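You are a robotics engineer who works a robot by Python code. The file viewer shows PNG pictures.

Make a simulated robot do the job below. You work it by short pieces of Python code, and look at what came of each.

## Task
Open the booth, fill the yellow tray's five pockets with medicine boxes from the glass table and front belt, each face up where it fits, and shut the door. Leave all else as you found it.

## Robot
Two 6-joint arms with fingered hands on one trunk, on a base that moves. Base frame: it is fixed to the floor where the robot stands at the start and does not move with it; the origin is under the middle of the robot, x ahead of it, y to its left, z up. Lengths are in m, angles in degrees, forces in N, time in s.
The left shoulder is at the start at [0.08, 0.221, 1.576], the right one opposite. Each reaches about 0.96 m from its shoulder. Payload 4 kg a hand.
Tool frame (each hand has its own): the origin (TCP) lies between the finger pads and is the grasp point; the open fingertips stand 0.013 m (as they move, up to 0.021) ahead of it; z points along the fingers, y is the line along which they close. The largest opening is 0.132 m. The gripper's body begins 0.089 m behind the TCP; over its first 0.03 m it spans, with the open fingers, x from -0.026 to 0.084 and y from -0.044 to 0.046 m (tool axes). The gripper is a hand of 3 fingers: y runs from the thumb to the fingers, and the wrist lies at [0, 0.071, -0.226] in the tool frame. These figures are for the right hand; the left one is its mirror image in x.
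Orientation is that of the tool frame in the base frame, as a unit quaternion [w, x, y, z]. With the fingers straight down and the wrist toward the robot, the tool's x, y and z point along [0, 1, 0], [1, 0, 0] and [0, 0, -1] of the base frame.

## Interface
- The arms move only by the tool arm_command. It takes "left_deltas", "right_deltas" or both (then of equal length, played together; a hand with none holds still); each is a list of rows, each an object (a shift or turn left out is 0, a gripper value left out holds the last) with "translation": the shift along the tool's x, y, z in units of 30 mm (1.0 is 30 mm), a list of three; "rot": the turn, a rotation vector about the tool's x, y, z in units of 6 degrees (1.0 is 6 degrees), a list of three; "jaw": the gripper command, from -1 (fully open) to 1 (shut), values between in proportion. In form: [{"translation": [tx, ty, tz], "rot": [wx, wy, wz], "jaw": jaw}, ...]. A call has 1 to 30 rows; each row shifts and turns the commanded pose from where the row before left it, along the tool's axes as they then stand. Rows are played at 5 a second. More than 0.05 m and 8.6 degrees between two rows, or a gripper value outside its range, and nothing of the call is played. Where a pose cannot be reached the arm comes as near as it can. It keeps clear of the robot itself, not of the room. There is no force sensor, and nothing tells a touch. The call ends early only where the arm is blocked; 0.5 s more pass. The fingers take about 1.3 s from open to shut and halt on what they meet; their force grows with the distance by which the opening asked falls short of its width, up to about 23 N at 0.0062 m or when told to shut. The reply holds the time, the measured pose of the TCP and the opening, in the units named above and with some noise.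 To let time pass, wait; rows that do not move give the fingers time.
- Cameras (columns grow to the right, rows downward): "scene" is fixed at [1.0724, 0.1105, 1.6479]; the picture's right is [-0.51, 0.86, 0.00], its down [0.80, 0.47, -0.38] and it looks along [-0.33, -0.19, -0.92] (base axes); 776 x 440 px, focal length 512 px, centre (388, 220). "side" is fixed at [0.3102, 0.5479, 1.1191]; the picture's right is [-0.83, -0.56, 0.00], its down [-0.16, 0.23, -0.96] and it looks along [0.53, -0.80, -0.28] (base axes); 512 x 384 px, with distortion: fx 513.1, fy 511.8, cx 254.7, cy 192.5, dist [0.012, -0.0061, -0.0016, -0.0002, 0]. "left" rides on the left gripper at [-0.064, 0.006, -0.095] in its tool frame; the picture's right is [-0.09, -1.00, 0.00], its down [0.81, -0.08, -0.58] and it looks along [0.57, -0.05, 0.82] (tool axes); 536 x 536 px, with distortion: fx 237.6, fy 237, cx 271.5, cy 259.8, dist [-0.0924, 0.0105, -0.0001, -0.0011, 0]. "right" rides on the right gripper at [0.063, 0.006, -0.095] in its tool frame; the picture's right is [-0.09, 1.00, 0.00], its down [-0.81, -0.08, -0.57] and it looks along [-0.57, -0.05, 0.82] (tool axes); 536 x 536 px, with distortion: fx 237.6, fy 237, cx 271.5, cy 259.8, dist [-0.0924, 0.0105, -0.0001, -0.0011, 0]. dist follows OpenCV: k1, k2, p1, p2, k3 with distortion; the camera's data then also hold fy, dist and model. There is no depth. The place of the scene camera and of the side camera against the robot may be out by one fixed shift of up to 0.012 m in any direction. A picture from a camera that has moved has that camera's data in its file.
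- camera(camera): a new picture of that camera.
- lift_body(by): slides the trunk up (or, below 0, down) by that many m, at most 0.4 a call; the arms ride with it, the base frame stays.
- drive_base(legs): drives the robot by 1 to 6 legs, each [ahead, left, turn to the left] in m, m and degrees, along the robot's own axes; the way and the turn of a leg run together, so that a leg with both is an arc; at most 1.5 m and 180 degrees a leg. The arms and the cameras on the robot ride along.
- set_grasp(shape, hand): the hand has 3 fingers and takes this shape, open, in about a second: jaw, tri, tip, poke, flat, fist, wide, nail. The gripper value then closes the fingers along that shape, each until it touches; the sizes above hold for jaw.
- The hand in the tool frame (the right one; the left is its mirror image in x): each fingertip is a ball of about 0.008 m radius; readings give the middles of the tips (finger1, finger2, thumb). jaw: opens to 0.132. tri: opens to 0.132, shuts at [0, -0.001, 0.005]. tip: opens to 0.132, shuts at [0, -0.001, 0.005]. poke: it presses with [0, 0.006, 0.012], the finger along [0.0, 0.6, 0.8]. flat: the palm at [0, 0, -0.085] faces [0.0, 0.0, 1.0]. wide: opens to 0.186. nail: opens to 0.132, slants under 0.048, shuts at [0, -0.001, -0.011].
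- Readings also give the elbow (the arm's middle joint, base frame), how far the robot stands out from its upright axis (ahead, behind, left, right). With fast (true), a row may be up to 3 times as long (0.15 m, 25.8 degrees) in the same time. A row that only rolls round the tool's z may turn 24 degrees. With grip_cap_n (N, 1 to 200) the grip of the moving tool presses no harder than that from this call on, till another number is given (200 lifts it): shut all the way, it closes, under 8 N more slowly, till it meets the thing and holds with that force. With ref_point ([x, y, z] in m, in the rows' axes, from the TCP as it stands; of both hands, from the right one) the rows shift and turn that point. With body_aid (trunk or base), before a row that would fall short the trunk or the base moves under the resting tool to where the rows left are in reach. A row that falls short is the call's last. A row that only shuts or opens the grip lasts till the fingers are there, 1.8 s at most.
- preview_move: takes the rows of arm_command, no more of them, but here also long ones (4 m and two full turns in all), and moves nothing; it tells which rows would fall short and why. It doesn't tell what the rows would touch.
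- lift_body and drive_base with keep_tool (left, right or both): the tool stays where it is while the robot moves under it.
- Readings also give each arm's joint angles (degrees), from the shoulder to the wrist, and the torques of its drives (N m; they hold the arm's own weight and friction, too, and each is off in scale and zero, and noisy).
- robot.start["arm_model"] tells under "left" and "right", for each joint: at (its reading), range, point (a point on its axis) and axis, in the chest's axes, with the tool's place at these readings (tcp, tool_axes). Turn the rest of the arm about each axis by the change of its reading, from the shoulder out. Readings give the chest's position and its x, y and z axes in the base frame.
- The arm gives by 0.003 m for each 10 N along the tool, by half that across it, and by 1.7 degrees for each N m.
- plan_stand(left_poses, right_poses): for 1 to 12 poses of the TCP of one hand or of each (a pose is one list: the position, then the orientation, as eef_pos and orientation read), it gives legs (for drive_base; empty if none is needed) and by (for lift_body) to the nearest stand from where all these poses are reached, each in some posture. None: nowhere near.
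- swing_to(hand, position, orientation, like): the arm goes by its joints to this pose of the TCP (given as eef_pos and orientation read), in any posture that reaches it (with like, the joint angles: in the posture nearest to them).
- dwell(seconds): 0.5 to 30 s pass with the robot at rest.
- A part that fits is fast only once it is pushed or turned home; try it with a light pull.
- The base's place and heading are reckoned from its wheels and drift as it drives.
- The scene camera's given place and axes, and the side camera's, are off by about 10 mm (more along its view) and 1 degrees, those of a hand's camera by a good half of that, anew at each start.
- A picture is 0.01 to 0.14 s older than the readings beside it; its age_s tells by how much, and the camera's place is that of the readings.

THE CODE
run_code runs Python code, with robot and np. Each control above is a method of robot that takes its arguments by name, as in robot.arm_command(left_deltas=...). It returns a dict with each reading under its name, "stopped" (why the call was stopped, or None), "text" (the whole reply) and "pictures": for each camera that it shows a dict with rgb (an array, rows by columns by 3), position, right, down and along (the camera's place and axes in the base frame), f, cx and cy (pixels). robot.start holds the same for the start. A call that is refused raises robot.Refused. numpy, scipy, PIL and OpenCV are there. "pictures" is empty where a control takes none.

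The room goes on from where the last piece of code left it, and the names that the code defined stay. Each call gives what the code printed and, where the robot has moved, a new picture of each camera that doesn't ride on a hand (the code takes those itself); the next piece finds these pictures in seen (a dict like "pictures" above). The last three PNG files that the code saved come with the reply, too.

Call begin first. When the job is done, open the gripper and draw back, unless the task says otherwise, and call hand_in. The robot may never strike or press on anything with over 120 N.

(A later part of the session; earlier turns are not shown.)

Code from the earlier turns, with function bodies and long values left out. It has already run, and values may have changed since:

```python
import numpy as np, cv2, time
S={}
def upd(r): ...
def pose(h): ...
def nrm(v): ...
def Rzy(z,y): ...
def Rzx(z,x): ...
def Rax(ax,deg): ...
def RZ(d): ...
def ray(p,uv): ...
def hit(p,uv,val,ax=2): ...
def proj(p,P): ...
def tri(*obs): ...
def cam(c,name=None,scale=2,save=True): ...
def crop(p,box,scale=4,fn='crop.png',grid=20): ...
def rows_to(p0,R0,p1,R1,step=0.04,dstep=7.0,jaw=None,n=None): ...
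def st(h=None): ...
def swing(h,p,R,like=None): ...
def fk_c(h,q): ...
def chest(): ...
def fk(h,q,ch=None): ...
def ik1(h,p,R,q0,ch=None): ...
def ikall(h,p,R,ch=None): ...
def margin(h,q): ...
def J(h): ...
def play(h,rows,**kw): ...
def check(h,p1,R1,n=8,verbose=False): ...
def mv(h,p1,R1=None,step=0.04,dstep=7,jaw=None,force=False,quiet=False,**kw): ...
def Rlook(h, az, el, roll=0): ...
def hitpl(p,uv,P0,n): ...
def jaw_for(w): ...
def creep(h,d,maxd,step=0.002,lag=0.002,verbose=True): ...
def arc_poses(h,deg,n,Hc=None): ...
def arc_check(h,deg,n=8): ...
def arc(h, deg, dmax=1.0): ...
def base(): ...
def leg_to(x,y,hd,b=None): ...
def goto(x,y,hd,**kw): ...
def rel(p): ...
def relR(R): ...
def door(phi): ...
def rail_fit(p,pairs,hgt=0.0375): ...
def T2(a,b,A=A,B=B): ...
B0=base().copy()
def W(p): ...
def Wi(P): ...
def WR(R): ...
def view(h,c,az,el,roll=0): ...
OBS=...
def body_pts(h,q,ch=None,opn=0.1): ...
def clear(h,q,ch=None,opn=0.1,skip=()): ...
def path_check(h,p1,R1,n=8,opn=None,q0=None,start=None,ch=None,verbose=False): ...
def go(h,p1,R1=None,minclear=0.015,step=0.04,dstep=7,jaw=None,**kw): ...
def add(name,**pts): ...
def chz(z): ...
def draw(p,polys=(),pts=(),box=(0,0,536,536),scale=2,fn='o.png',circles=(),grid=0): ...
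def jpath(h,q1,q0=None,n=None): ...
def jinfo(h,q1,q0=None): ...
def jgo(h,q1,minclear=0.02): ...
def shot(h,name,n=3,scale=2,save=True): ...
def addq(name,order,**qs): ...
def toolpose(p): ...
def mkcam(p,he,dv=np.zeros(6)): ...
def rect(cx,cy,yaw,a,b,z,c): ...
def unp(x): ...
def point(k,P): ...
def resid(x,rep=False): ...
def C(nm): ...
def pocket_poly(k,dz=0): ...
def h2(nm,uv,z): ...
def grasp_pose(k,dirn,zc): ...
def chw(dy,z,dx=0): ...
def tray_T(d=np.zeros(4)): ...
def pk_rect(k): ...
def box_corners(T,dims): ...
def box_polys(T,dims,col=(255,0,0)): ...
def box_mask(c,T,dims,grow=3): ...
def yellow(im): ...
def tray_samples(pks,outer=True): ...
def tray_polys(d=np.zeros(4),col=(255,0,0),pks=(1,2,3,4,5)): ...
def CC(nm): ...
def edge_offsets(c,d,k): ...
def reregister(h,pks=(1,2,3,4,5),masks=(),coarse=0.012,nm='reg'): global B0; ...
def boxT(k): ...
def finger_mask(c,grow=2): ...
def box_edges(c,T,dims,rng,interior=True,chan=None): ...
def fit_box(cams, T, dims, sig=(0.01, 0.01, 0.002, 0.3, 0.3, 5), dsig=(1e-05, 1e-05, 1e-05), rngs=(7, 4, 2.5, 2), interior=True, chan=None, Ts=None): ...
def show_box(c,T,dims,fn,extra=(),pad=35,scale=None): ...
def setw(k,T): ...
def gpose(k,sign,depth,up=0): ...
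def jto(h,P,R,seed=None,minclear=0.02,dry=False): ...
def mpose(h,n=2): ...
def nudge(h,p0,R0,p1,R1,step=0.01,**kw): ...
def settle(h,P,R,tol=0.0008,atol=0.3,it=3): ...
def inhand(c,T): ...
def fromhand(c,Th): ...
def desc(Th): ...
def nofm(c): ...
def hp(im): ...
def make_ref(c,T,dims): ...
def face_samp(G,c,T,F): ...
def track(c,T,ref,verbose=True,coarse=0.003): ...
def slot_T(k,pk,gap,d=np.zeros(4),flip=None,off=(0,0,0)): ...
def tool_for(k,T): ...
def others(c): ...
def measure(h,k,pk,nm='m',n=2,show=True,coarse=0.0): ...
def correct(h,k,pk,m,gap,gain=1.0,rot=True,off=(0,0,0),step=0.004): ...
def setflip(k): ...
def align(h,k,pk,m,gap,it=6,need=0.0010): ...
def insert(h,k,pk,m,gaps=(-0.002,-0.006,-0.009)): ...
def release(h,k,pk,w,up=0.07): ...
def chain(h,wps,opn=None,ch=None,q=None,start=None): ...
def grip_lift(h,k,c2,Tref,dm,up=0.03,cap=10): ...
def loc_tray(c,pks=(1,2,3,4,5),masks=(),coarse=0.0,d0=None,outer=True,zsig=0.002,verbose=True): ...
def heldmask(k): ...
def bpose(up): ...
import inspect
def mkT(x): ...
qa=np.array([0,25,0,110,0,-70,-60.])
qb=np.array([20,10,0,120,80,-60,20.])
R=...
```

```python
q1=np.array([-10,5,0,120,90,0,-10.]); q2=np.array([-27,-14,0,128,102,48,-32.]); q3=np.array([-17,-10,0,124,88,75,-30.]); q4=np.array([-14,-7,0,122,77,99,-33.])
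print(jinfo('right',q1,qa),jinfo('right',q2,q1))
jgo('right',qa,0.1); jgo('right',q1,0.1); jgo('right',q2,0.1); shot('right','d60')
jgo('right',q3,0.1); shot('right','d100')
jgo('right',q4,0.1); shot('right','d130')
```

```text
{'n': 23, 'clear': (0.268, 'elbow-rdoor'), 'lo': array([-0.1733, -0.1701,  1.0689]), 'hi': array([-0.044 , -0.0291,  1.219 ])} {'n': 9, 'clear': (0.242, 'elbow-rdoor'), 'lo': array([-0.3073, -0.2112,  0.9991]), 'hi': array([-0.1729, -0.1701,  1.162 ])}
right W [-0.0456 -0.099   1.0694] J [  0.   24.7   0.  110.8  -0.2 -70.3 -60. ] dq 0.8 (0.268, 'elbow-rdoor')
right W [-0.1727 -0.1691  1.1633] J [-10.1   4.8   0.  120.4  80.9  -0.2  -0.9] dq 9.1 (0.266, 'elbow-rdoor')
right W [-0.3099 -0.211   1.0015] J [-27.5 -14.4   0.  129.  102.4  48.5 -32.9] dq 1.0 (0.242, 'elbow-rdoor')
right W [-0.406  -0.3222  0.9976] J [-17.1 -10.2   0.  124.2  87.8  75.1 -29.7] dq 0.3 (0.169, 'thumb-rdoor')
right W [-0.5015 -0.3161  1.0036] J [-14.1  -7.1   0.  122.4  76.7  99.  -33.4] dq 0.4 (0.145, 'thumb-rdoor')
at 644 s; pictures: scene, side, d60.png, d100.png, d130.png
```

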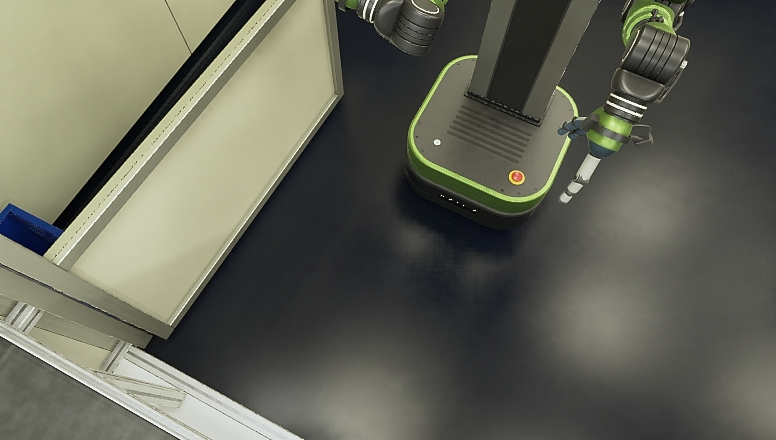

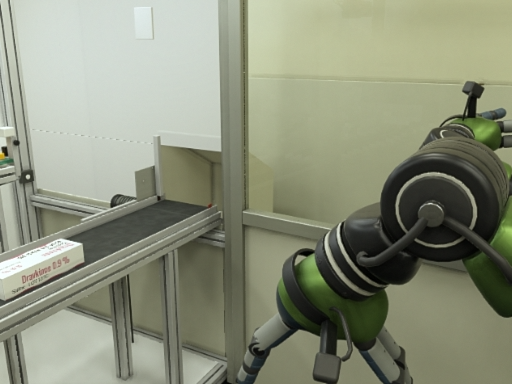

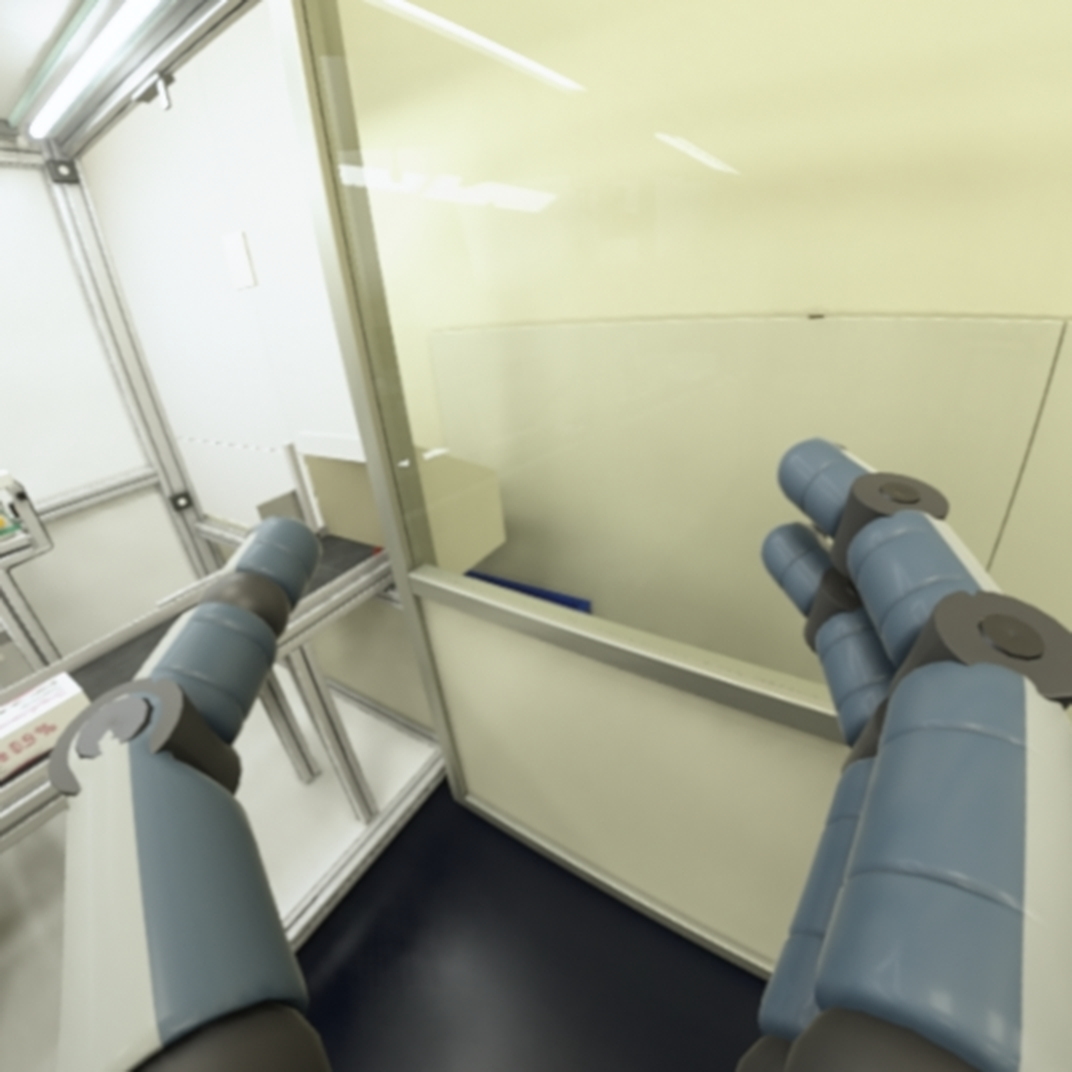

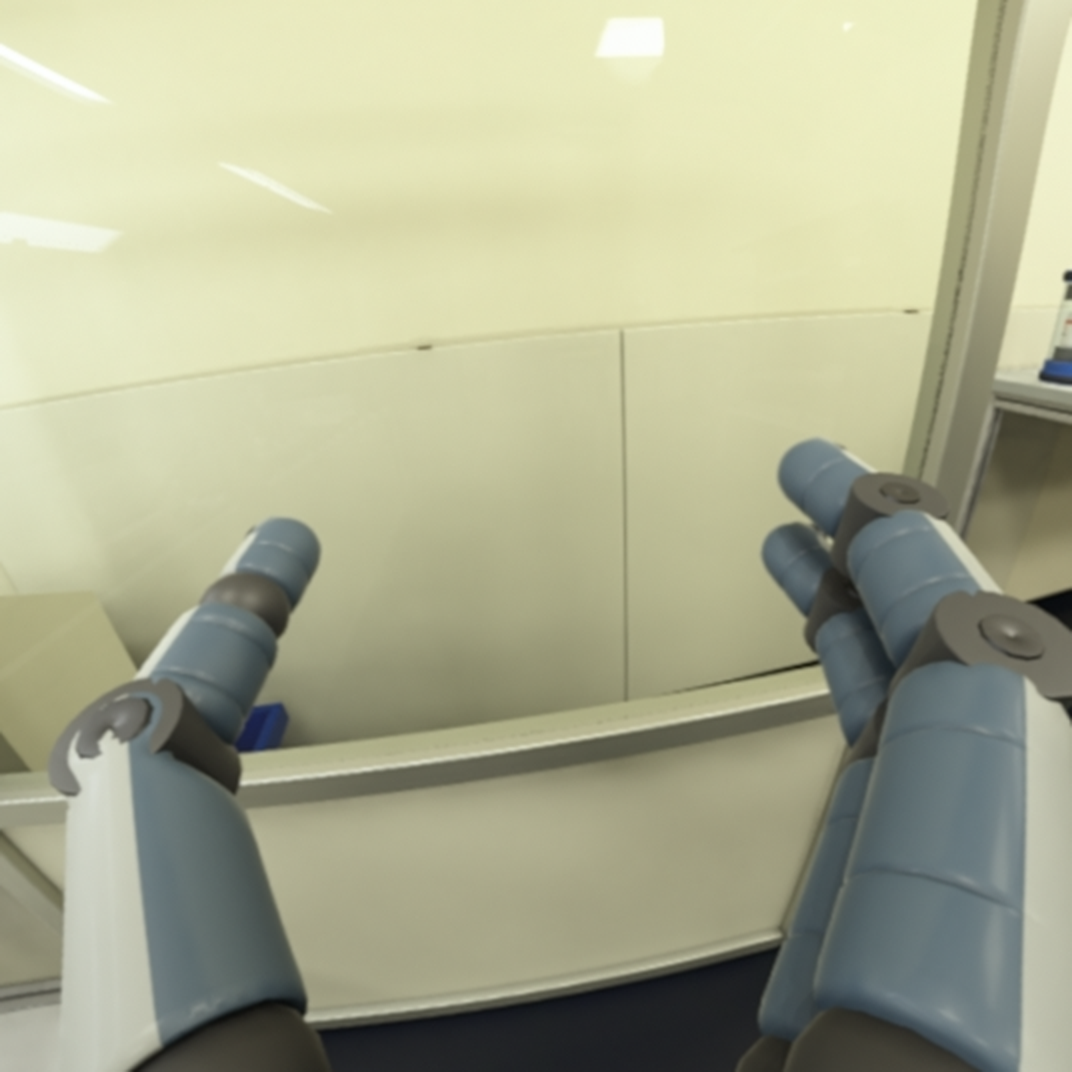

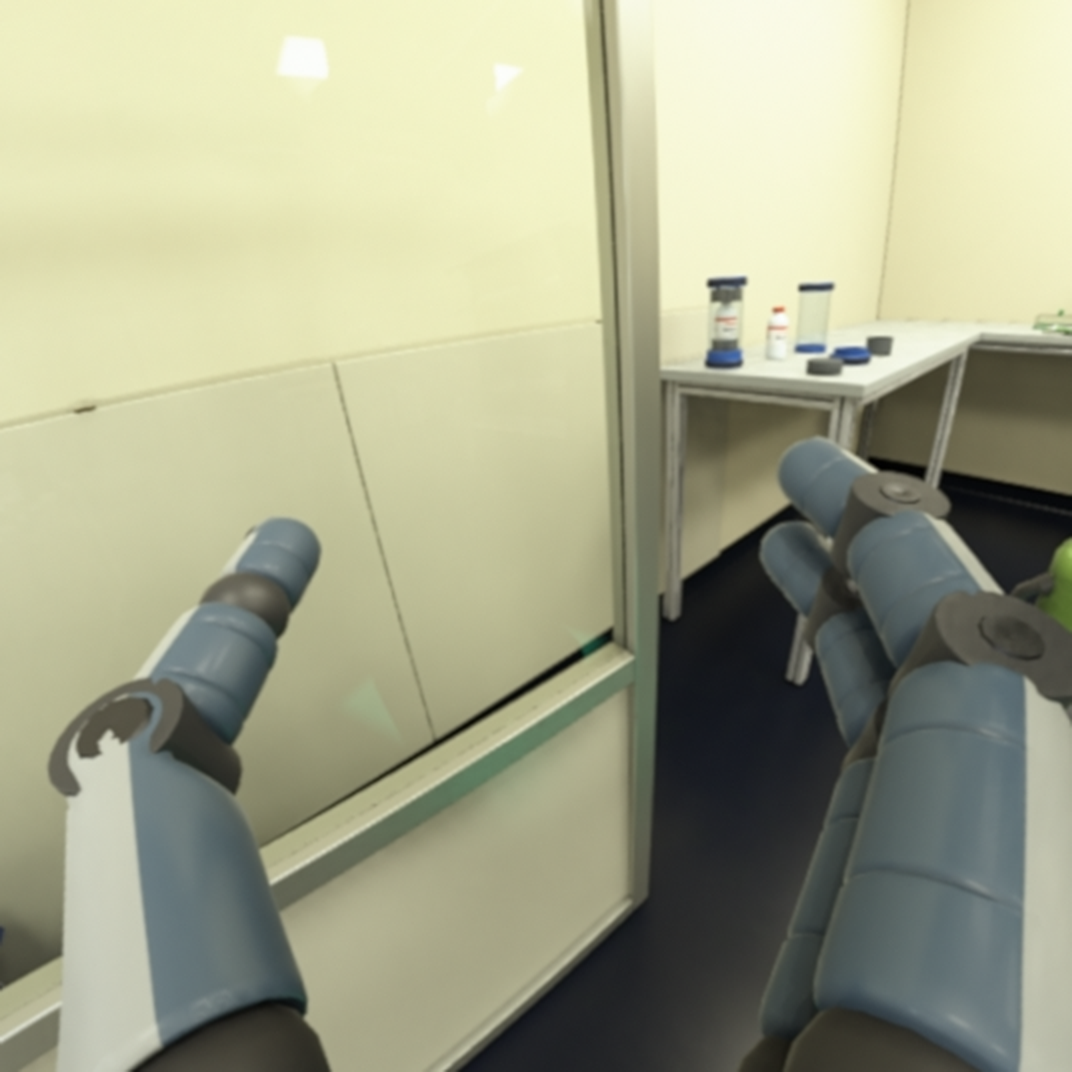

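```python
c60,c100,c130=CC('d60'),CC('d100'),CC('d130')
def hw(c,uv,z): return Wi(hit(c,np.array(uv)/2,z))
print('rail top inner edge'); 
for c,uv in [(c60,(413,573)),(c60,(600,630)),(c60,(830,715)),(c100,(20,803)),(c100,(300,778)),(c100,(600,737)),(c100,(820,697)),(c130,(280,883)),(c130,(634,659))]: print(hw(c,uv,0.651))
print('edge bottom',hw(c130,(648,899),0.02),hw(c130,(634,908),0.02))
print('table feet',hw(c130,(797,684),0),hw(c130,(671,620),0),'wall',hw(c130,(720,560),0),hw(c130,(900,475),0),hw(c130,(1060,520),0))
o,d=ray(c130,np.array([865,392])/2); print('table corner ray',[Wi(o+d*s/np.linalg.norm(d[:2])) for s in (1.0,1.1,1.2,1.3)])
print('hinge side bottom',hw(c60,(455,797),0.02),hw(c60,(465,805),0.02))
```

```text
rail top inner edge
[ 0.2043 -0.5852  0.651 ]
[-0.1416 -0.5837  0.651 ]
[-0.4178 -0.5545  0.651 ]
[ 0.132  -0.5732  0.651 ]
[-0.1729 -0.5645  0.651 ]
[-0.4737 -0.5532  0.651 ]
[-0.7153 -0.5424  0.651 ]
[-0.3696 -0.5524  0.651 ]
[-0.7815 -0.5409  0.651 ]
edge bottom [-0.8182 -0.5325  0.02  ] [-0.7866 -0.5395  0.02  ]
table feet [-1.5694 -0.618   0.    ] [-1.5615 -1.0712  0.    ] wall [-2.028  -1.1778  0.    ] [-3.5499 -0.937   0.    ] [-3.4003 -0.1722  0.    ]
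table corner ray [array([-1.4007, -0.5357,  0.8698]), array([-1.4962, -0.5655,  0.8513]), array([-1.5916, -0.5953,  0.8328]), array([-1.6871, -0.625 ,  0.8142])]
hinge side bottom [ 0.2448 -0.5801  0.02  ] [ 0.2108 -0.5757  0.02  ]
at 644 s; pictures: none, as the robot has not moved
```

```python
Hw=np.array([0.237,-0.620,0])
def chB(x,y,hd,z):
    # chest for a base at W(x,y) heading hd (W)
    c,Cc=chest(); b=base(); off=RZ(-b[2])@(c-np.array([b[0],b[1],0])); Rr=RZ(-b[2])@Cc
    Rb=RZ(B0[2]+hd); o=W([x,y,0])+Rb@off; o[2]=z; return o,Rb@Rr
def pushpose(phi,al,gap=0.0,r=0.97,z=0.632,pitch=0):
    u,n=door(phi); psi=phi-90+al; f=RZ(psi)@np.array([np.cos(np.radians(pitch)),0,-np.sin(np.radians(pitch))]); y=RZ(psi)@np.array([0,-1.,0])
    a=np.radians(al); off=0.009*np.cos(a)+0.004*np.sin(a)+0.008
    P=Hw+r*u-n*(off+gap); P[2]=z
    return W(P),WR(Rzy(f,y))
seed=np.array([20,0,0,110,90,-60,0.])
for bx,by,hd in [(-1.25,-0.15,0),(-1.28,-0.2,0),(-1.3,-0.2,-10)]:
  for cz in (1.08,1.22):
    ch=chB(bx,by,hd,cz); print(bx,by,hd,cz); q=seed
    for phi,al,gap in [(87.7,35,0.05),(87.7,35,0),(78,45,0),(68,55,0),(58,60,0),(48,65,0)]:
        q,e=ik1('right',*pushpose(phi,al,gap),q,ch); print('   ',phi,al,q.round(0),round(e,4))
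```

```text
-1.25 -0.15 0 1.08
    87.7 35 [  55.   23.    0.   52.   80. -115.  -19.] 0.0734
    87.7 35 [  52.   15.    0.   65.   84. -115.  -12.] 0.0586
    78 45 [  39.    3.    0.   81.   87. -112.   -7.] 0.0
    68 55 [ 14.  -2.   0.  86.  90. -87.  -6.] 0.0
    58 60 [-11.   7.   0.  76.  95. -57.  -9.] 0.0
    48 65 [-25.  34.   0.  34. 115. -43. -33.] 0.0
-1.25 -0.15 0 1.22
    87.7 35 [  59.   37.    0.   12.   60. -113.  -47.] 0.0612
    87.7 35 [  56.   35.    0.   12.   62. -112.  -49.] 0.0398
    78 45 [  39.   33.    0.    2.   71. -103.  -58.] 0.0092
    68 55 [ 14.  30.   0.   2.  93. -91. -59.] 0.0226
    58 60 [-11.  29.   0.  12. 116. -69. -53.] 0.0002
    48 65 [-26.  38.   0.  12. 127. -47. -49.] 0.0723
-1.28 -0.2 0 1.08
    87.7 35 [  51.   20.    0.   58.   83. -115.  -15.] 0.0457
    87.7 35 [  47.   14.    0.   66.   85. -115.  -11.] 0.0282
    78 45 [  31.    2.    0.   82.   88. -104.   -6.] 0.0
    68 55 [  5.   1.   0.  83.  91. -78.  -6.] 0.0
    58 60 [-17.  14.   0.  67.  98. -52. -12.] 0.0
    48 65 [-29.  48.   0.  12. 125. -43. -44.] 0.0231
-1.28 -0.2 0 1.22
    87.7 35 [  53.   35.    0.   12.   64. -110.  -47.] 0.0482
    87.7 35 [  49.   33.    0.   12.   66. -109.  -48.] 0.0292
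    78 45 [ 31.  32.   0.   2.  79. -99. -57.] 0.0109
    68 55 [  5.  32.   0.   2. 100. -85. -57.] 0.0136
    58 60 [-17.  32.   0.  12. 120. -62. -52.] 0.0209
    48 65 [-29.  41.   0.  12. 127. -41. -46.] 0.1043
-1.3 -0.2 -10 1.08
    87.7 35 [  37.   33.    0.   36.   79. -115.  -24.] 0.0142
    87.7 35 [  33.   24.    0.   51.   83. -115.  -16.] 0.0
    78 45 [ 16.  10.   0.  72.  89. -98.  -8.] 0.0
    68 55 [ -7.  11.   0.  71.  92. -76.  -9.] 0.0
    58 60 [-26.  26.   0.  48. 102. -54. -20.] 0.0
    48 65 [-37.  51.   0.  12. 119. -40. -37.] 0.0664
-1.3 -0.2 -10 1.22
    87.7 35 [  37.   37.    0.   12.   69. -105.  -43.] 0.064
    87.7 35 [  33.   35.    0.   12.   72. -103.  -44.] 0.0462
    78 45 [ 15.  31.   0.  12.  84. -95. -47.] 0.0082
    68 55 [ -7.  31.   0.  12. 100. -79. -47.] 0.011
    58 60 [-27.  36.   0.  12. 116. -57. -46.] 0.0538
    48 65 [-38.  44.   0.  12. 121. -39. -40.] 0.1438
at 644 s; pictures: none, as the robot has not moved
```

```python
def stilepose(phi,back=0.0,z=0.88,r=1.048):
    u,n=door(phi); P=Hw+(r+back)*u+0.023*n; P[2]=z
    return W(P),WR(Rzy(-u,-n))
for bx,by,hd in [(-1.30,-0.17,0),(-1.36,-0.15,0),(-1.36,-0.12,-10),(-1.33,-0.1,-15)]:
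  for cz,z in ((1.08,0.88),(1.08,0.8)):
    ch=chB(bx,by,hd,cz); print(bx,by,hd,cz,z); q=np.array([30,-10,0,130,90,-60,0.])
    for phi,bk in [(87.7,0.10),(87.7,0),(78,0),(68,0),(58,0),(58,0.08),(50,0)]:
        q,e=ik1('right',*stilepose(phi,bk,z),q,ch); print('   ',phi,bk,q.round(0),round(e,4))
```

```text
-1.3 -0.17 0 1.08 0.88
    87.7 0.1 [  70.  -15.    0.  141.  101. -104.   38.] 0.0
    87.7 0 [ 51.  -7.   0. 134.  89. -89.  37.] 0.0
    78 0 [  4. -22.   0. 146.  47. -45.  53.] 0.0
    68 0 [-38.  -1.   0. 128. -32. -41. 115.] 0.0
    58 0 [-49.  28.   0.  87. -64. -47. 144.] 0.0
    58 0.08 [-58.  27.   0.  89. -70. -55. 147.] 0.0
    50 0 [-50.  58.   0.  36. -83. -48. 172.] 0.0296
-1.3 -0.17 0 1.08 0.8
    87.7 0.1 [  70.  -21.    0.  131.   96. -107.   21.] 0.0
    87.7 0 [ 51. -12.   0. 124.  90. -89.  22.] 0.0
    78 0 [  4. -27.   0. 135.  63. -36.  32.] 0.0
    68 0 [-38.  -6.   0. 119. -44. -30. 130.] 0.0
    58 0 [-49.  25.   0.  78. -75. -43. 160.] 0.0
    58 0.08 [-58.  24.   0.  80. -78. -51. 162.] 0.0
    50 0 [-50.  51.   0.  39. -81. -45. 172.] 0.0577
-1.36 -0.15 0 1.08 0.88
    87.7 0.1 [ 60.  -8.   0. 135.  94. -96.  37.] 0.0
    87.7 0 [ 46.   1.   0. 125.  86. -85.  37.] 0.0
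    78 0 [  7. -11.   0. 138.  49. -49.  53.] 0.0
    68 0 [-30.   4.   0. 122. -20. -38. 106.] 0.0
    58 0 [-43.  32.   0.  80. -61. -41. 144.] 0.0
    58 0.08 [-51.  30.   0.  84. -66. -48. 147.] 0.0
    50 0 [-45.  61.   0.  31. -82. -41. 172.] 0.0454
-1.36 -0.15 0 1.08 0.8
    87.7 0.1 [ 60. -14.   0. 125.  93. -97.  22.] 0.0
    87.7 0 [ 46.  -4.   0. 116.  87. -84.  23.] 0.0
    78 0 [  7. -17.   0. 128.  62. -40.  34.] 0.0
    68 0 [-30.  -0.   0. 113. -29. -25. 117.] 0.0
    58 0 [-43.  30.   0.  71. -75. -37. 162.] 0.0
    58 0.08 [-51.  27.   0.  75. -77. -45. 162.] 0.0
    50 0 [-45.  54.   0.  35. -81. -39. 172.] 0.0718
-1.36 -0.12 -10 1.08 0.88
    87.7 0.1 [ 45.  -2.   0. 129.  92. -92.  37.] 0.0
    87.7 0 [ 34.   7.   0. 118.  85. -83.  36.] 0.0
    78 0 [ -0.  -5.   0. 132.  52. -51.  51.] 0.0
    68 0 [-35.   8.   0. 117. -11. -36.  99.] 0.0
    58 0 [-49.  35.   0.  76. -60. -37. 144.] 0.0
    58 0.08 [-57.  32.   0.  81. -64. -44. 146.] 0.0
    50 0 [-52.  62.   0.  29. -82. -37. 172.] 0.0552
-1.36 -0.12 -10 1.08 0.8
    87.7 0.1 [ 46.  -8.   0. 120.  91. -93.  23.] 0.0
    87.7 0 [ 34.   3.   0. 109.  87. -82.  22.] 0.0
    78 0 [ -0. -10.   0. 122.  64. -43.  34.] 0.0
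    68 0 [-35.   3.   0. 108. -18. -23. 106.] 0.0
    58 0 [-49.  33.   0.  66. -76. -32. 164.] 0.0
    58 0.08 [-57.  29.   0.  72. -76. -40. 163.] 0.0
    50 0 [-52.  56.   0.  32. -80. -34. 172.] 0.0807
-1.33 -0.1 -15 1.08 0.88
    87.7 0.1 [ 44.  -1.   0. 128.  94. -95.  37.] 0.0
    87.7 0 [ 31.   8.   0. 117.  86. -85.  35.] 0.0
    78 0 [ -2.  -5.   0. 133.  55. -53.  49.] 0.0
    68 0 [-38.   6.   0. 120.  -8. -36.  97.] 0.0
    58 0 [-53.  32.   0.  81. -56. -37. 140.] 0.0
    58 0.08 [-61.  29.   0.  86. -62. -45. 143.] 0.0
    50 0 [-57.  61.   0.  31. -82. -38. 172.] 0.042
-1.33 -0.1 -15 1.08 0.8
    87.7 0.1 [ 44.  -6.   0. 119.  92. -96.  23.] 0.0
    87.7 0 [ 31.   3.   0. 108.  88. -84.  22.] 0.0
    78 0 [ -2. -11.   0. 123.  67. -46.  32.] 0.0
    68 0 [-38.   1.   0. 111. -13. -23. 102.] 0.0
    58 0 [-53.  30.   0.  71. -72. -32. 159.] 0.0
    58 0.08 [-61.  26.   0.  77. -74. -40. 159.] 0.0
    50 0 [-56.  54.   0.  35. -80. -35. 172.] 0.0686
at 644 s; pictures: none, as the robot has not moved
```

```python
jgo('left',np.array([30,-8,0,138,0,-80,-160.]),0.1)
jgo('right',q2,0.1)
qt=np.array([-15,-14,0,132,60,-10,30.]); p,R=fk('right',qt)[:2]; print(Wi(p),(RZ(-B0[2])@R).round(2))
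for pp,yaw in [((0.55,-0.17,1.02),-15),((0.55,-0.2,1.03),0)]:
    P=rel(pp); R=relR(Rlook('right',yaw,-35)); print(path_check('right',P,R,verbose=True))
```

```text
left W [-0.3763  0.4295  0.8374] J [  30.4   -8.6    0.   138.5    0.4  -79.6 -160.4] dq 0.6 (0.524, 'thumb-ldoor')
right W [-0.3085 -0.2116  0.9991] J [-27.6 -14.5   0.  128.5 101.6  48.3 -31.9] dq 0.6 (0.146, 'thumb-rdoor')
[-0.2477 -0.1085  1.0742] [[-0.38 -0.24  0.89]
 [-0.1  -0.95 -0.3 ]
 [ 0.92 -0.2   0.34]]
0.12 [-27. -16.   0. 130. 108.  43. -36.] 0.0 (0.238, 'elbow-rdoor')
0.25 [-26. -17.   0. 133. 116.  39. -42.] 0.0 (0.236, 'elbow-rdoor')
0.38 [-24. -18.   0. 135. 127.  35. -49.] 0.0 (0.235, 'elbow-rdoor')
0.5 [-22. -18.   0. 137. 140.  31. -60.] 0.0 (0.236, 'elbow-rdoor')
0.62 [-19. -18.   0. 138. 157.  30. -73.] 0.0 (0.239, 'elbow-rdoor')
0.75 [-20. -18.   0. 139. 164.  30. -78.] 0.0121 (0.24, 'elbow-rdoor')
0.88 [-22. -17.   0. 138. 164.  30. -77.] 0.0332 (0.239, 'elbow-rdoor')
1.0 [-25. -16.   0. 138. 164.  31. -77.] 0.0545 (0.238, 'elbow-rdoor')
{'err': 0.0545, 'margin': 0.0, 'jump': 16, 'clear': (0.235, 'elbow-rdoor'), 'q': array([-25., -16.,   0., 138., 164.,  31., -77.])}
0.12 [-25. -17.   0. 132. 111.  40. -38.] 0.0 (0.236, 'elbow-rdoor')
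0.25 [-22. -19.   0. 135. 124.  33. -48.] 0.0 (0.234, 'elbow-rdoor')
0.38 [-17. -21.   0. 138. 146.  27. -65.] 0.0 (0.237, 'elbow-rdoor')
0.5 [-15. -21.   0. 139. 164.  26. -80.] 0.0111 (0.24, 'elbow-rdoor')
0.62 [-18. -21.   0. 139. 164.  26. -79.] 0.0413 (0.236, 'elbow-rdoor')
0.75 [-21. -21.   0. 140. 164.  26. -78.] 0.0718 (0.231, 'elbow-rdoor')
0.88 [-24. -21.   0. 140. 164.  26. -77.] 0.1024 (0.227, 'elbow-rdoor')
1.0 [-26. -21.   0. 140. 164.  25. -76.] 0.1333 (0.222, 'elbow-rdoor')
{'err': 0.1333, 'margin': 0.0, 'jump': 21, 'clear': (0.222, 'elbow-rdoor'), 'q': array([-26., -21.,   0., 140., 164.,  25., -76.])}
at 648 s; pictures: scene, side
```

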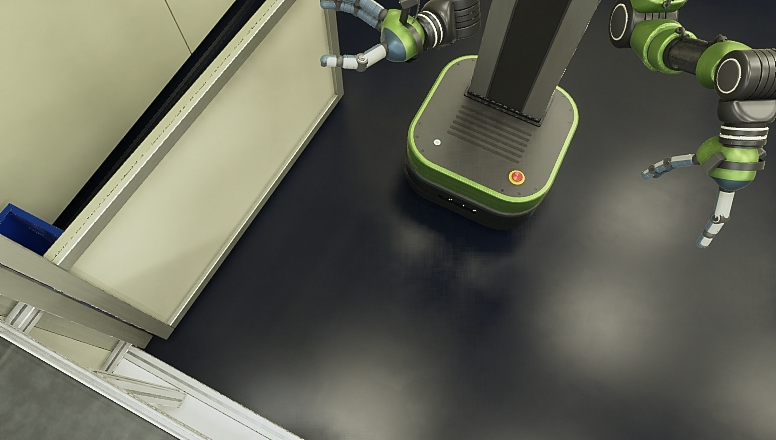

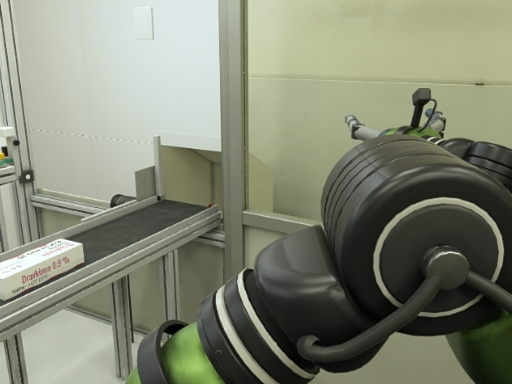

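```python
qt,e=ik1('right',rel((0.56,-0.17,1.02)),relR(Rlook('right',0,-35)),np.array([7,-11,0,138,49,-49,53.])); print(qt.round(0),e,jinfo('right',qt))
jgo('right',qt,0.1)
for x,y in [(-1.15,0.0),(-1.35,-0.15)]:
    t=W([x,y,0]); goto(t[0],t[1],B0[2])
    print(Wi([*base()[:2],0]),Wi(pose('right')[0]),S['stands out'])
    if S['stopped']: break
upd(robot.lift_body(by=float(1.08-chest()[0][2]))); print(chest()[0],S['stopped'],Wi(pose('left')[0]),Wi(pose('right')[0]))
shot('right','e0')
```

```text
[  5. -13.   0. 138.  60. -54.  45.] 2.591340157122658e-10 {'n': 15, 'clear': (0.24, 'elbow-rdoor'), 'lo': array([-0.3116, -0.2099,  1.0012]), 'hi': array([-0.2416, -0.1249,  1.1048])}
right W [-0.2436 -0.1263  1.0198] J [  4.8 -13.5   0.  138.4  60.2 -54.2  44.7] dq 0.4 (0.24, 'elbow-rdoor')
base [-0.2241, -0.1324, 7.7] None
[-1.1522 -0.0005  0.    ] [-0.5919 -0.168   1.019 ] [0.571, 0.29, 0.462, 0.309]
base [-0.4023, -0.3071, 7.3] None
[-1.3509 -0.1515  0.    ] [-0.7961 -0.3264  1.0203] [0.571, 0.29, 0.462, 0.309]
[-0.4015 -0.3086  1.0832] None [-0.9249  0.2317  0.6889] [-0.7942 -0.3255  0.871 ]
at 661 s; pictures: scene, side, e0.png
```

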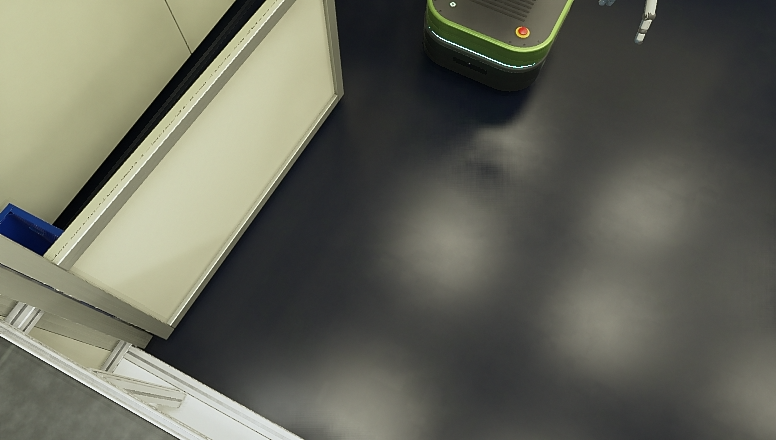

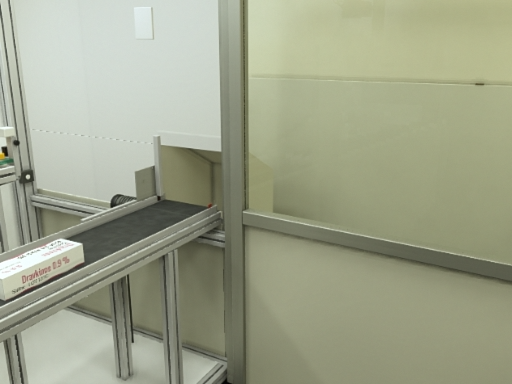

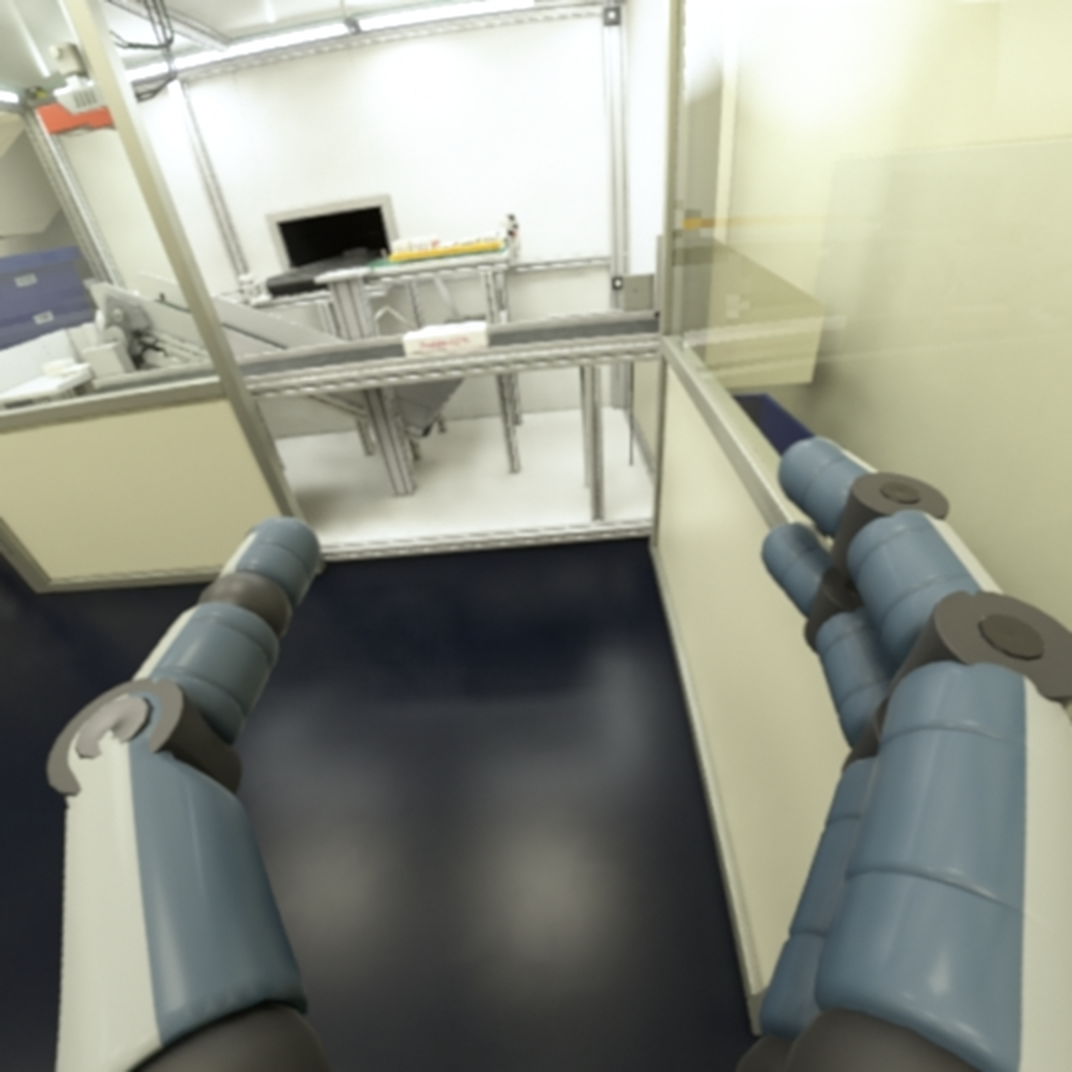

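```python
c=CC('e0'); print('edge bottom',hw(c,(755,1035),0.02),'rail',hw(c,(664,345),0.651),hw(c,(770,515),0.651),'hinge side',hw(c,(652,545),0.02))
OBS['rdoor']=([-0.835,-0.625,0],[0.34,-0.53,1.56]); OBS['stab']=([-3,-1.3,0],[-1.52,-0.565,1.1])
wps=[(W([-0.88,-0.41,0.88]),WR(Rlook('right',-5,-35))),(W([-0.94,-0.49,0.88]),WR(Rlook('right',-5,-35))),stilepose(87.7,0.125)]
chain('right',wps)
```

```text
edge bottom [-0.8246 -0.5407  0.02  ] rail [ 0.1519 -0.5578  0.651 ] [-0.4885 -0.5356  0.651 ] hinge side [ 0.2596 -0.575   0.02  ]
[-0.88 -0.41  0.88] {'err': 0.0023, 'margin': 0.0, 'jump': 4, 'clear': (0.063, 'fing-rdoor'), 'q': array([ 28., -25.,   0., 147.,  75., -68.,  35.])}
[-0.94 -0.49  0.88] {'err': 0.0035, 'margin': 0.0, 'jump': 4, 'clear': (0.06, 'fing-rdoor'), 'q': array([ 58., -23.,   0., 146.,  92., -93.,  34.])}
[-0.9341 -0.5499  0.88  ] {'err': 0.0, 'margin': 1.8, 'jump': 2, 'clear': (0.088, 'fing-rdoor'), 'q': array([  65.,  -11.,    0.,  137.,   97., -100.,   37.])}
at 661 s; pictures: none, as the robot has not moved
```

```python
t=W([-1.45,-0.14,0]); goto(t[0],t[1],B0[2]); print(Wi([*base()[:2],0]),Wi(pose('right')[0]))
wps=[(W([-0.93,-0.42,0.88]),WR(Rlook('right',-3,-35))),stilepose(87.7,0.125)]
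chain('right',wps)
for P,R in wps: go('right',P,R,minclear=0.05,step=0.03)
shot('right','e1')
```

```text
base [-0.5029, -0.3083, 7.0] None
[-1.4508 -0.1401  0.    ] [-0.8948 -0.3146  0.8716]
[-0.93 -0.42  0.88] {'err': 0.0, 'margin': 7.2, 'jump': 3, 'clear': (0.096, 'fing-rdoor'), 'q': array([ 28., -14.,   0., 140.,  75., -70.,  39.])}
[-0.9341 -0.5499  0.88  ] {'err': 0.0, 'margin': 8.3, 'jump': 4, 'clear': (0.086, 'fing-rdoor'), 'q': array([ 49.,  -1.,   0., 127.,  88., -88.,  37.])}
right W [-0.9302 -0.4204  0.8796] err [-0.0001 -0.0004 -0.0004] ang 0.3 open 0.109 J [28.6, -14.5, 0.0, 140.6, 75.1, -70.5, 38.8] (0.096, 'fing-rdoor')
right W [-0.935  -0.5497  0.8803] err [-0.0009  0.0001  0.0003] ang 0.2 open 0.109 J [49.8, -1.5, 0.0, 128.3, 88.6, -88.2, 36.6] (0.086, 'fing-rdoor')
at 667 s; pictures: scene, side, e1.png
```

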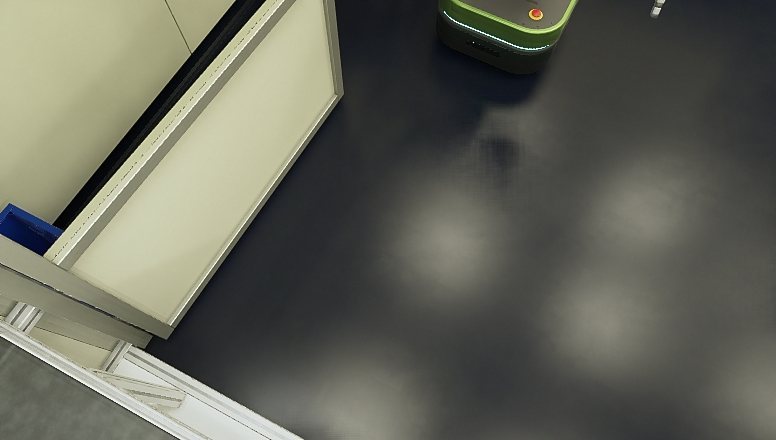

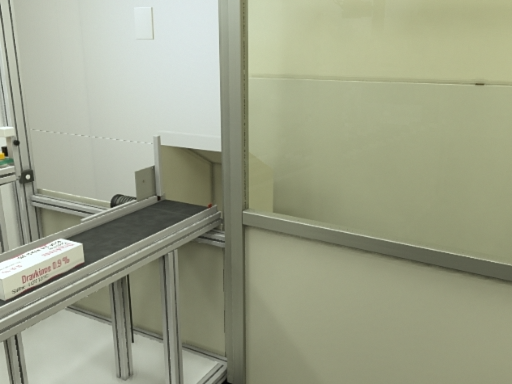

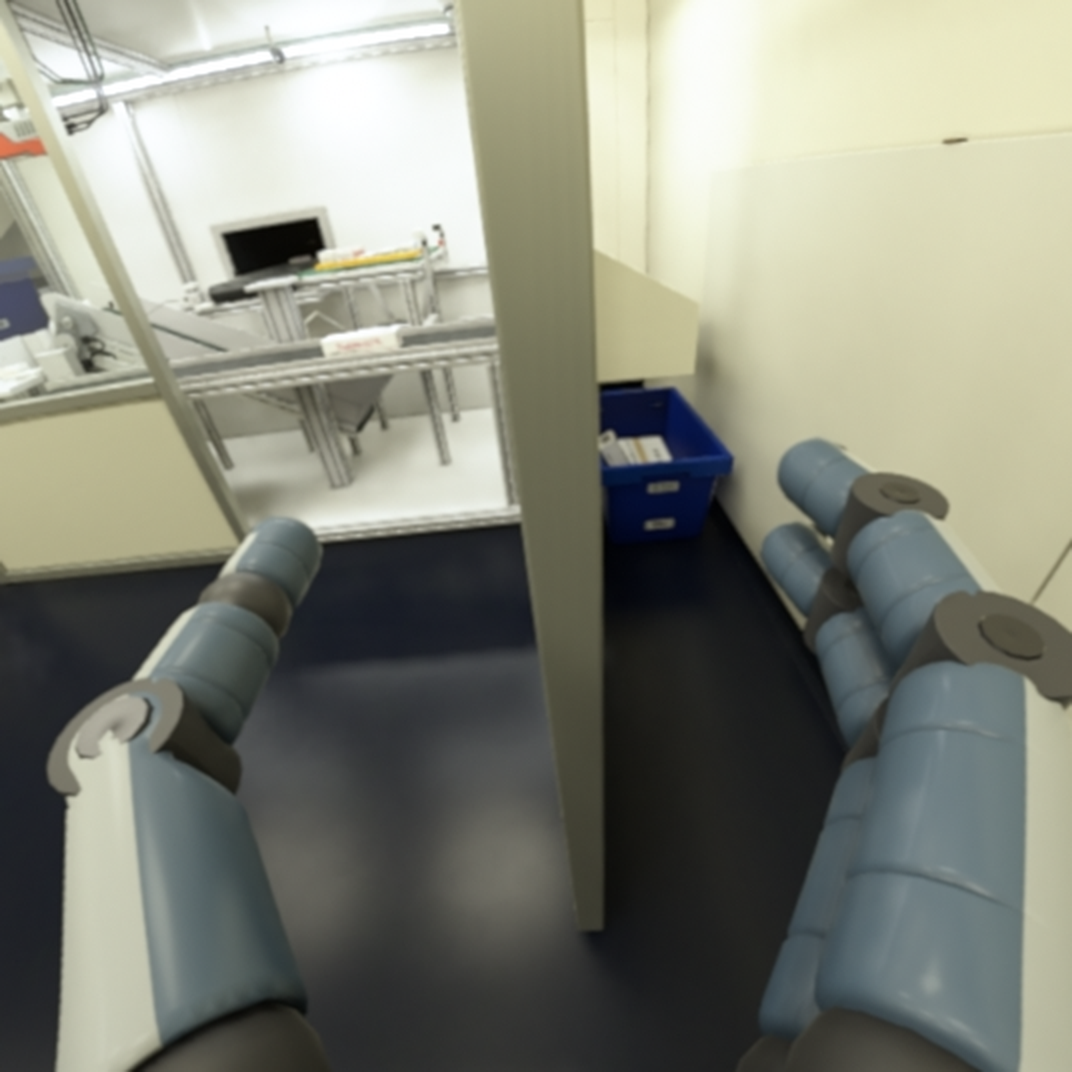

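```python
c=CC('e1'); print(hw(c,(579,931),0.02),hw(c,(603,930),0.02))
def azw(c,uv):
    o,d=ray(c,np.array(uv)/2); d=RZ(-B0[2])@d; return Wi(o),d/np.linalg.norm(d[:2])
for a,b in [((455,5),(584,5)),((490,270),(594,270)),((523,520),(602,520)),((560,800),(604,800))]:
    o,d1=azw(c,a); o,d2=azw(c,b); s=0.04/abs(d1[1]/d1[0]-d2[1]/d2[0]); print(o+d1/d1[0]*s,o+d2/d2[0]*s)
# second view from 6 cm to the left/back for a triangulation
print(azw(CC('e0'),(755,1035)),azw(c,(579,931)))
```

```text
[-0.8247 -0.5386  0.02  ] [-0.8257 -0.5762  0.02  ]
[-0.8213 -0.5368  1.0065] [-0.8213 -0.5768  1.0032]
[-0.8188 -0.537   0.9265] [-0.8188 -0.577   0.923 ]
[-0.8229 -0.5374  0.8112] [-0.8229 -0.5774  0.807 ]
[-0.8244 -0.5371  0.5002] [-0.8244 -0.5771  0.4932]
(array([-0.8801, -0.3326,  0.9379]), array([ 0.2579, -0.9662, -4.2616])) (array([-1.0204, -0.5533,  0.9477]), array([ 0.9972,  0.0747, -4.7271]))
at 667 s; pictures: none, as the robot has not moved
```

```python
Hw=np.array([0.241,-0.622,0]); H=W(Hw)
del OBS['rdoor']
go('right',*stilepose(87.7,0.03),step=0.025); go('right',*stilepose(87.7,0.0),step=0.012)
shot('right','e2')
play('right',[{'jaw':1}],grip_cap_n=12); print(S['right_opening'],S['right_fingertips'])
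shot('right','e3')
arc_check('right',-26,6)
```

```text
right W [-0.8351 -0.5553  0.8813] err [0.     0.0004 0.0013] ang 0.2 open 0.109 J [39.5, 8.9, 0.0, 115.7, 82.7, -79.7, 35.1] (0.175, 'elbow-stab')
right W [-0.8054 -0.5564  0.8801] err [-0.0003  0.0006  0.0001] ang 0.6 open 0.109 J [37.0, 12.2, 0.0, 110.9, 82.1, -77.0, 34.1] (0.188, 'upper-stab')
0.0367 [[0.012, 0.0272, 0.0048], [-0.0117, 0.0267, 0.0049], [-0.0006, -0.0255, 0.0042]]
[ 0.1876 -0.5611  0.88  ] [ 25.   6.   0. 119.  71. -64.  40.] 0.0
[ 0.1916 -0.482   0.88  ] [ 10.   4.   0. 122.  55. -51.  49.] 0.0
[ 0.2016 -0.4033  0.88  ] [ -5.   6.   0. 120.  32. -40.  64.] 0.0
[ 0.2175 -0.3257  0.88  ] [-17.  11.   0. 112.   6. -33.  86.] 0.0
[ 0.2392 -0.2494  0.88  ] [-27.  20.   0.  99. -21. -31. 108.] 0.0
[ 0.2666 -0.175   0.88  ] [-33.  32.   0.  81. -45. -30. 132.] 0.0
at 676 s; pictures: scene, side, e2.png, e3.png
```

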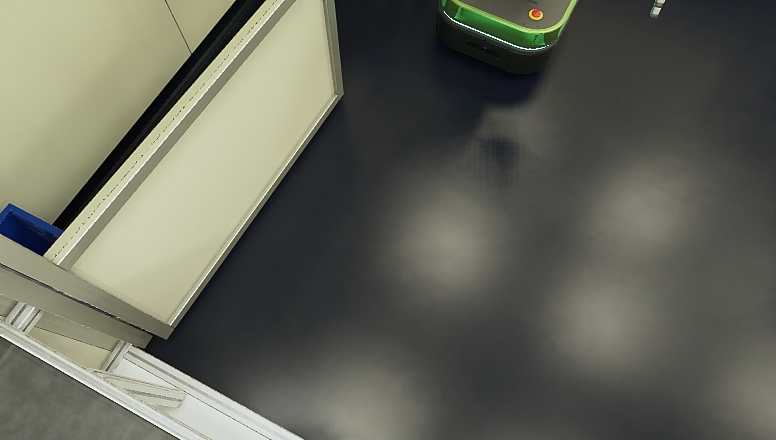

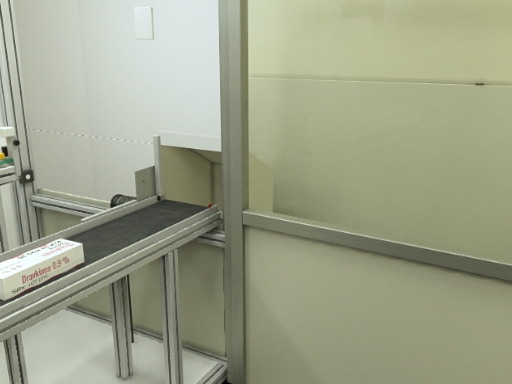

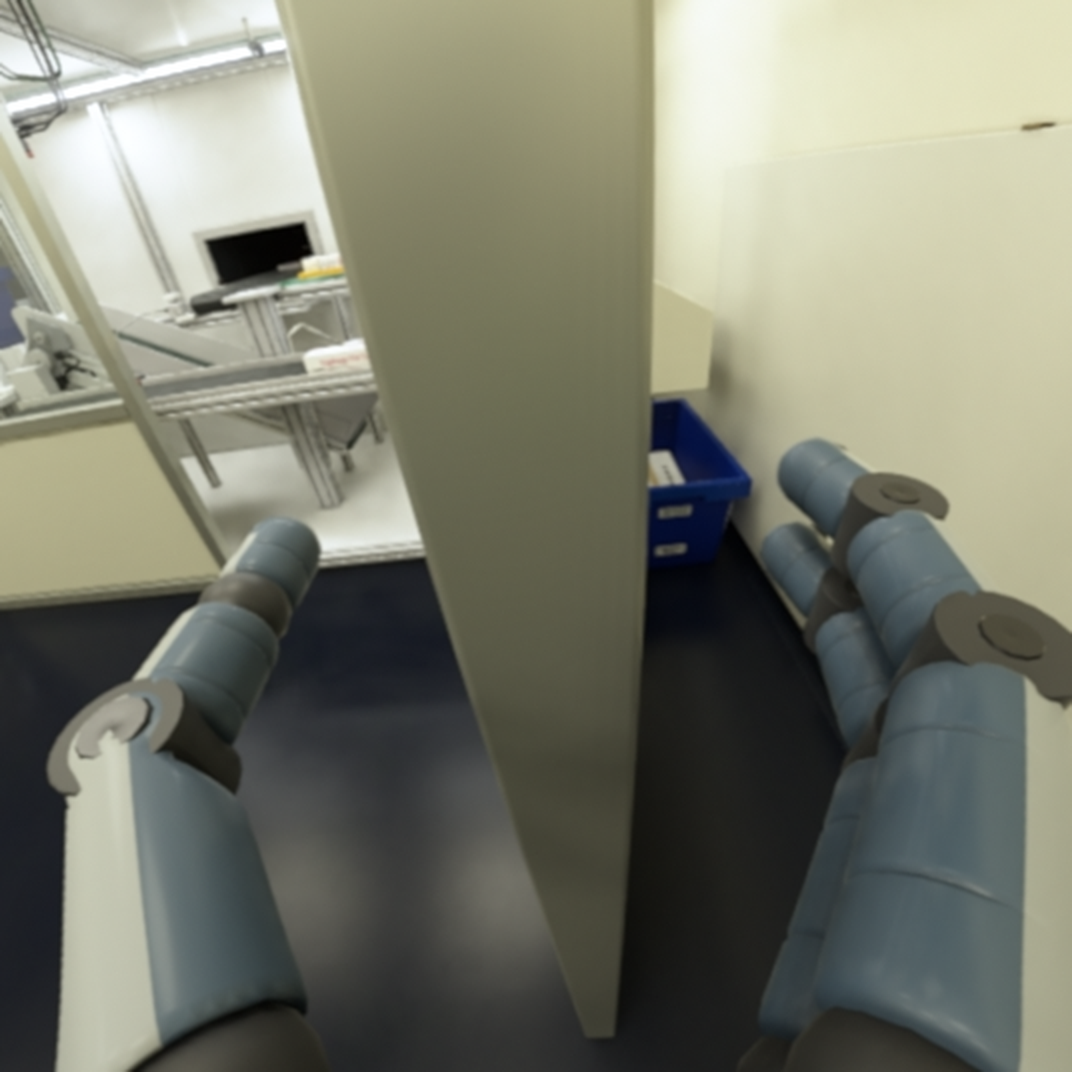

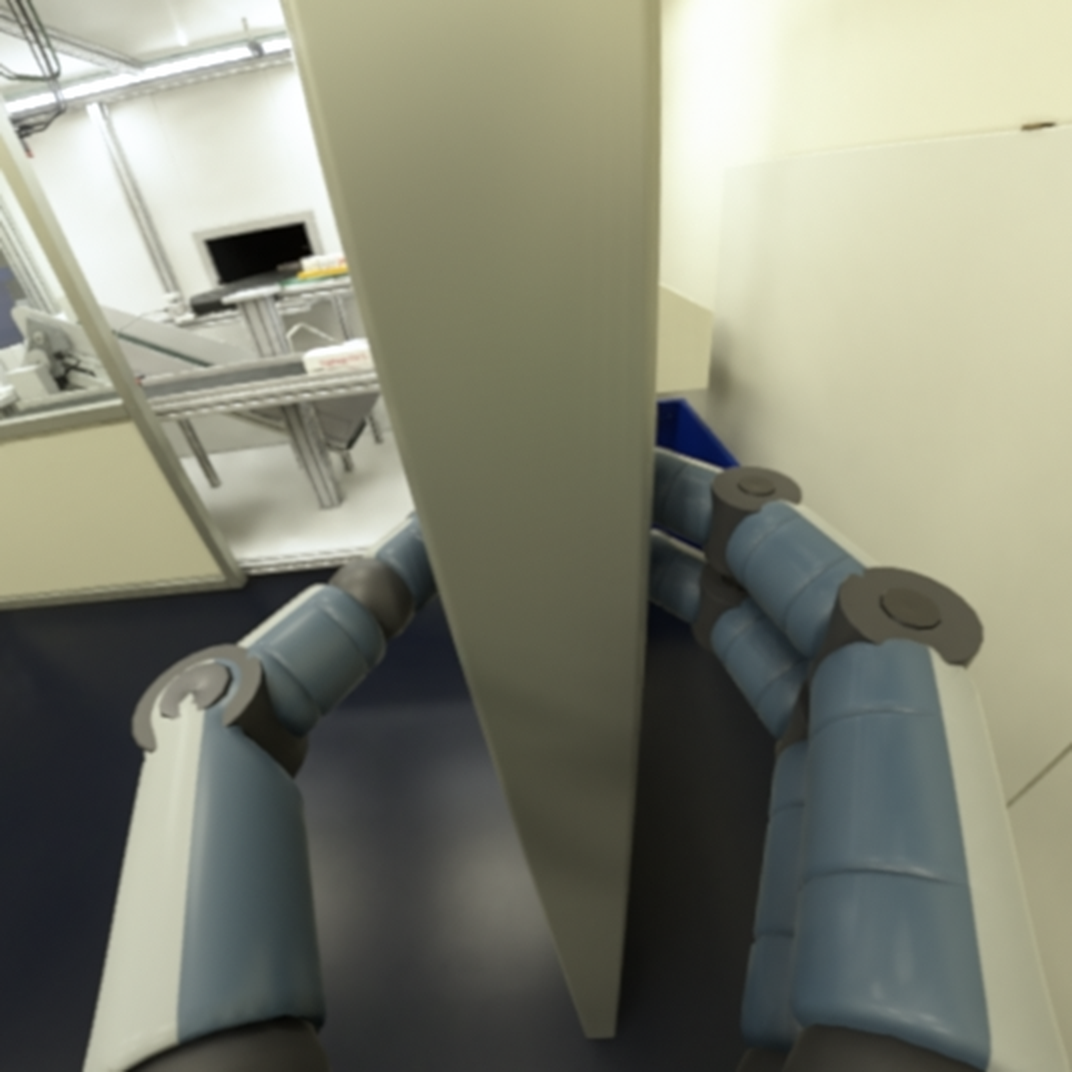

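```python
def stile_in_hand(nm):
    shot('right',nm,save=False); c=CC(nm); g=np.array(c['rgb'],float).mean(2)
    return c
PHI=87.7
arc('right',-13,dmax=0.8); PHI-=13; print(S['right_joint torques']); shot('right','e4')
if 0.033<S['right_opening']<0.041:
    arc('right',-13,dmax=0.8); PHI-=13; print(S['right_joint torques']); shot('right','e5')
```

```text
right [ 0.1988 -0.4024  0.8795] err [-0.0028  0.0009 -0.0005] 0.0369 [-4.8, 4.9, 0.0, 120.4, 33.0, -39.8, 63.7]
[-1.74, 15.72, -0.8, 6.98, -0.31, 0.51, 0.01]
right [ 0.265  -0.1705  0.8806] err [0.0009 0.0028 0.0011] 0.037 [-33.3, 31.3, 0.0, 81.5, -45.3, -30.3, 131.1]
[4.27, 28.33, -1.43, 7.82, -0.73, 0.02, -0.08]
at 690 s; pictures: scene, side, e4.png, e5.png
```

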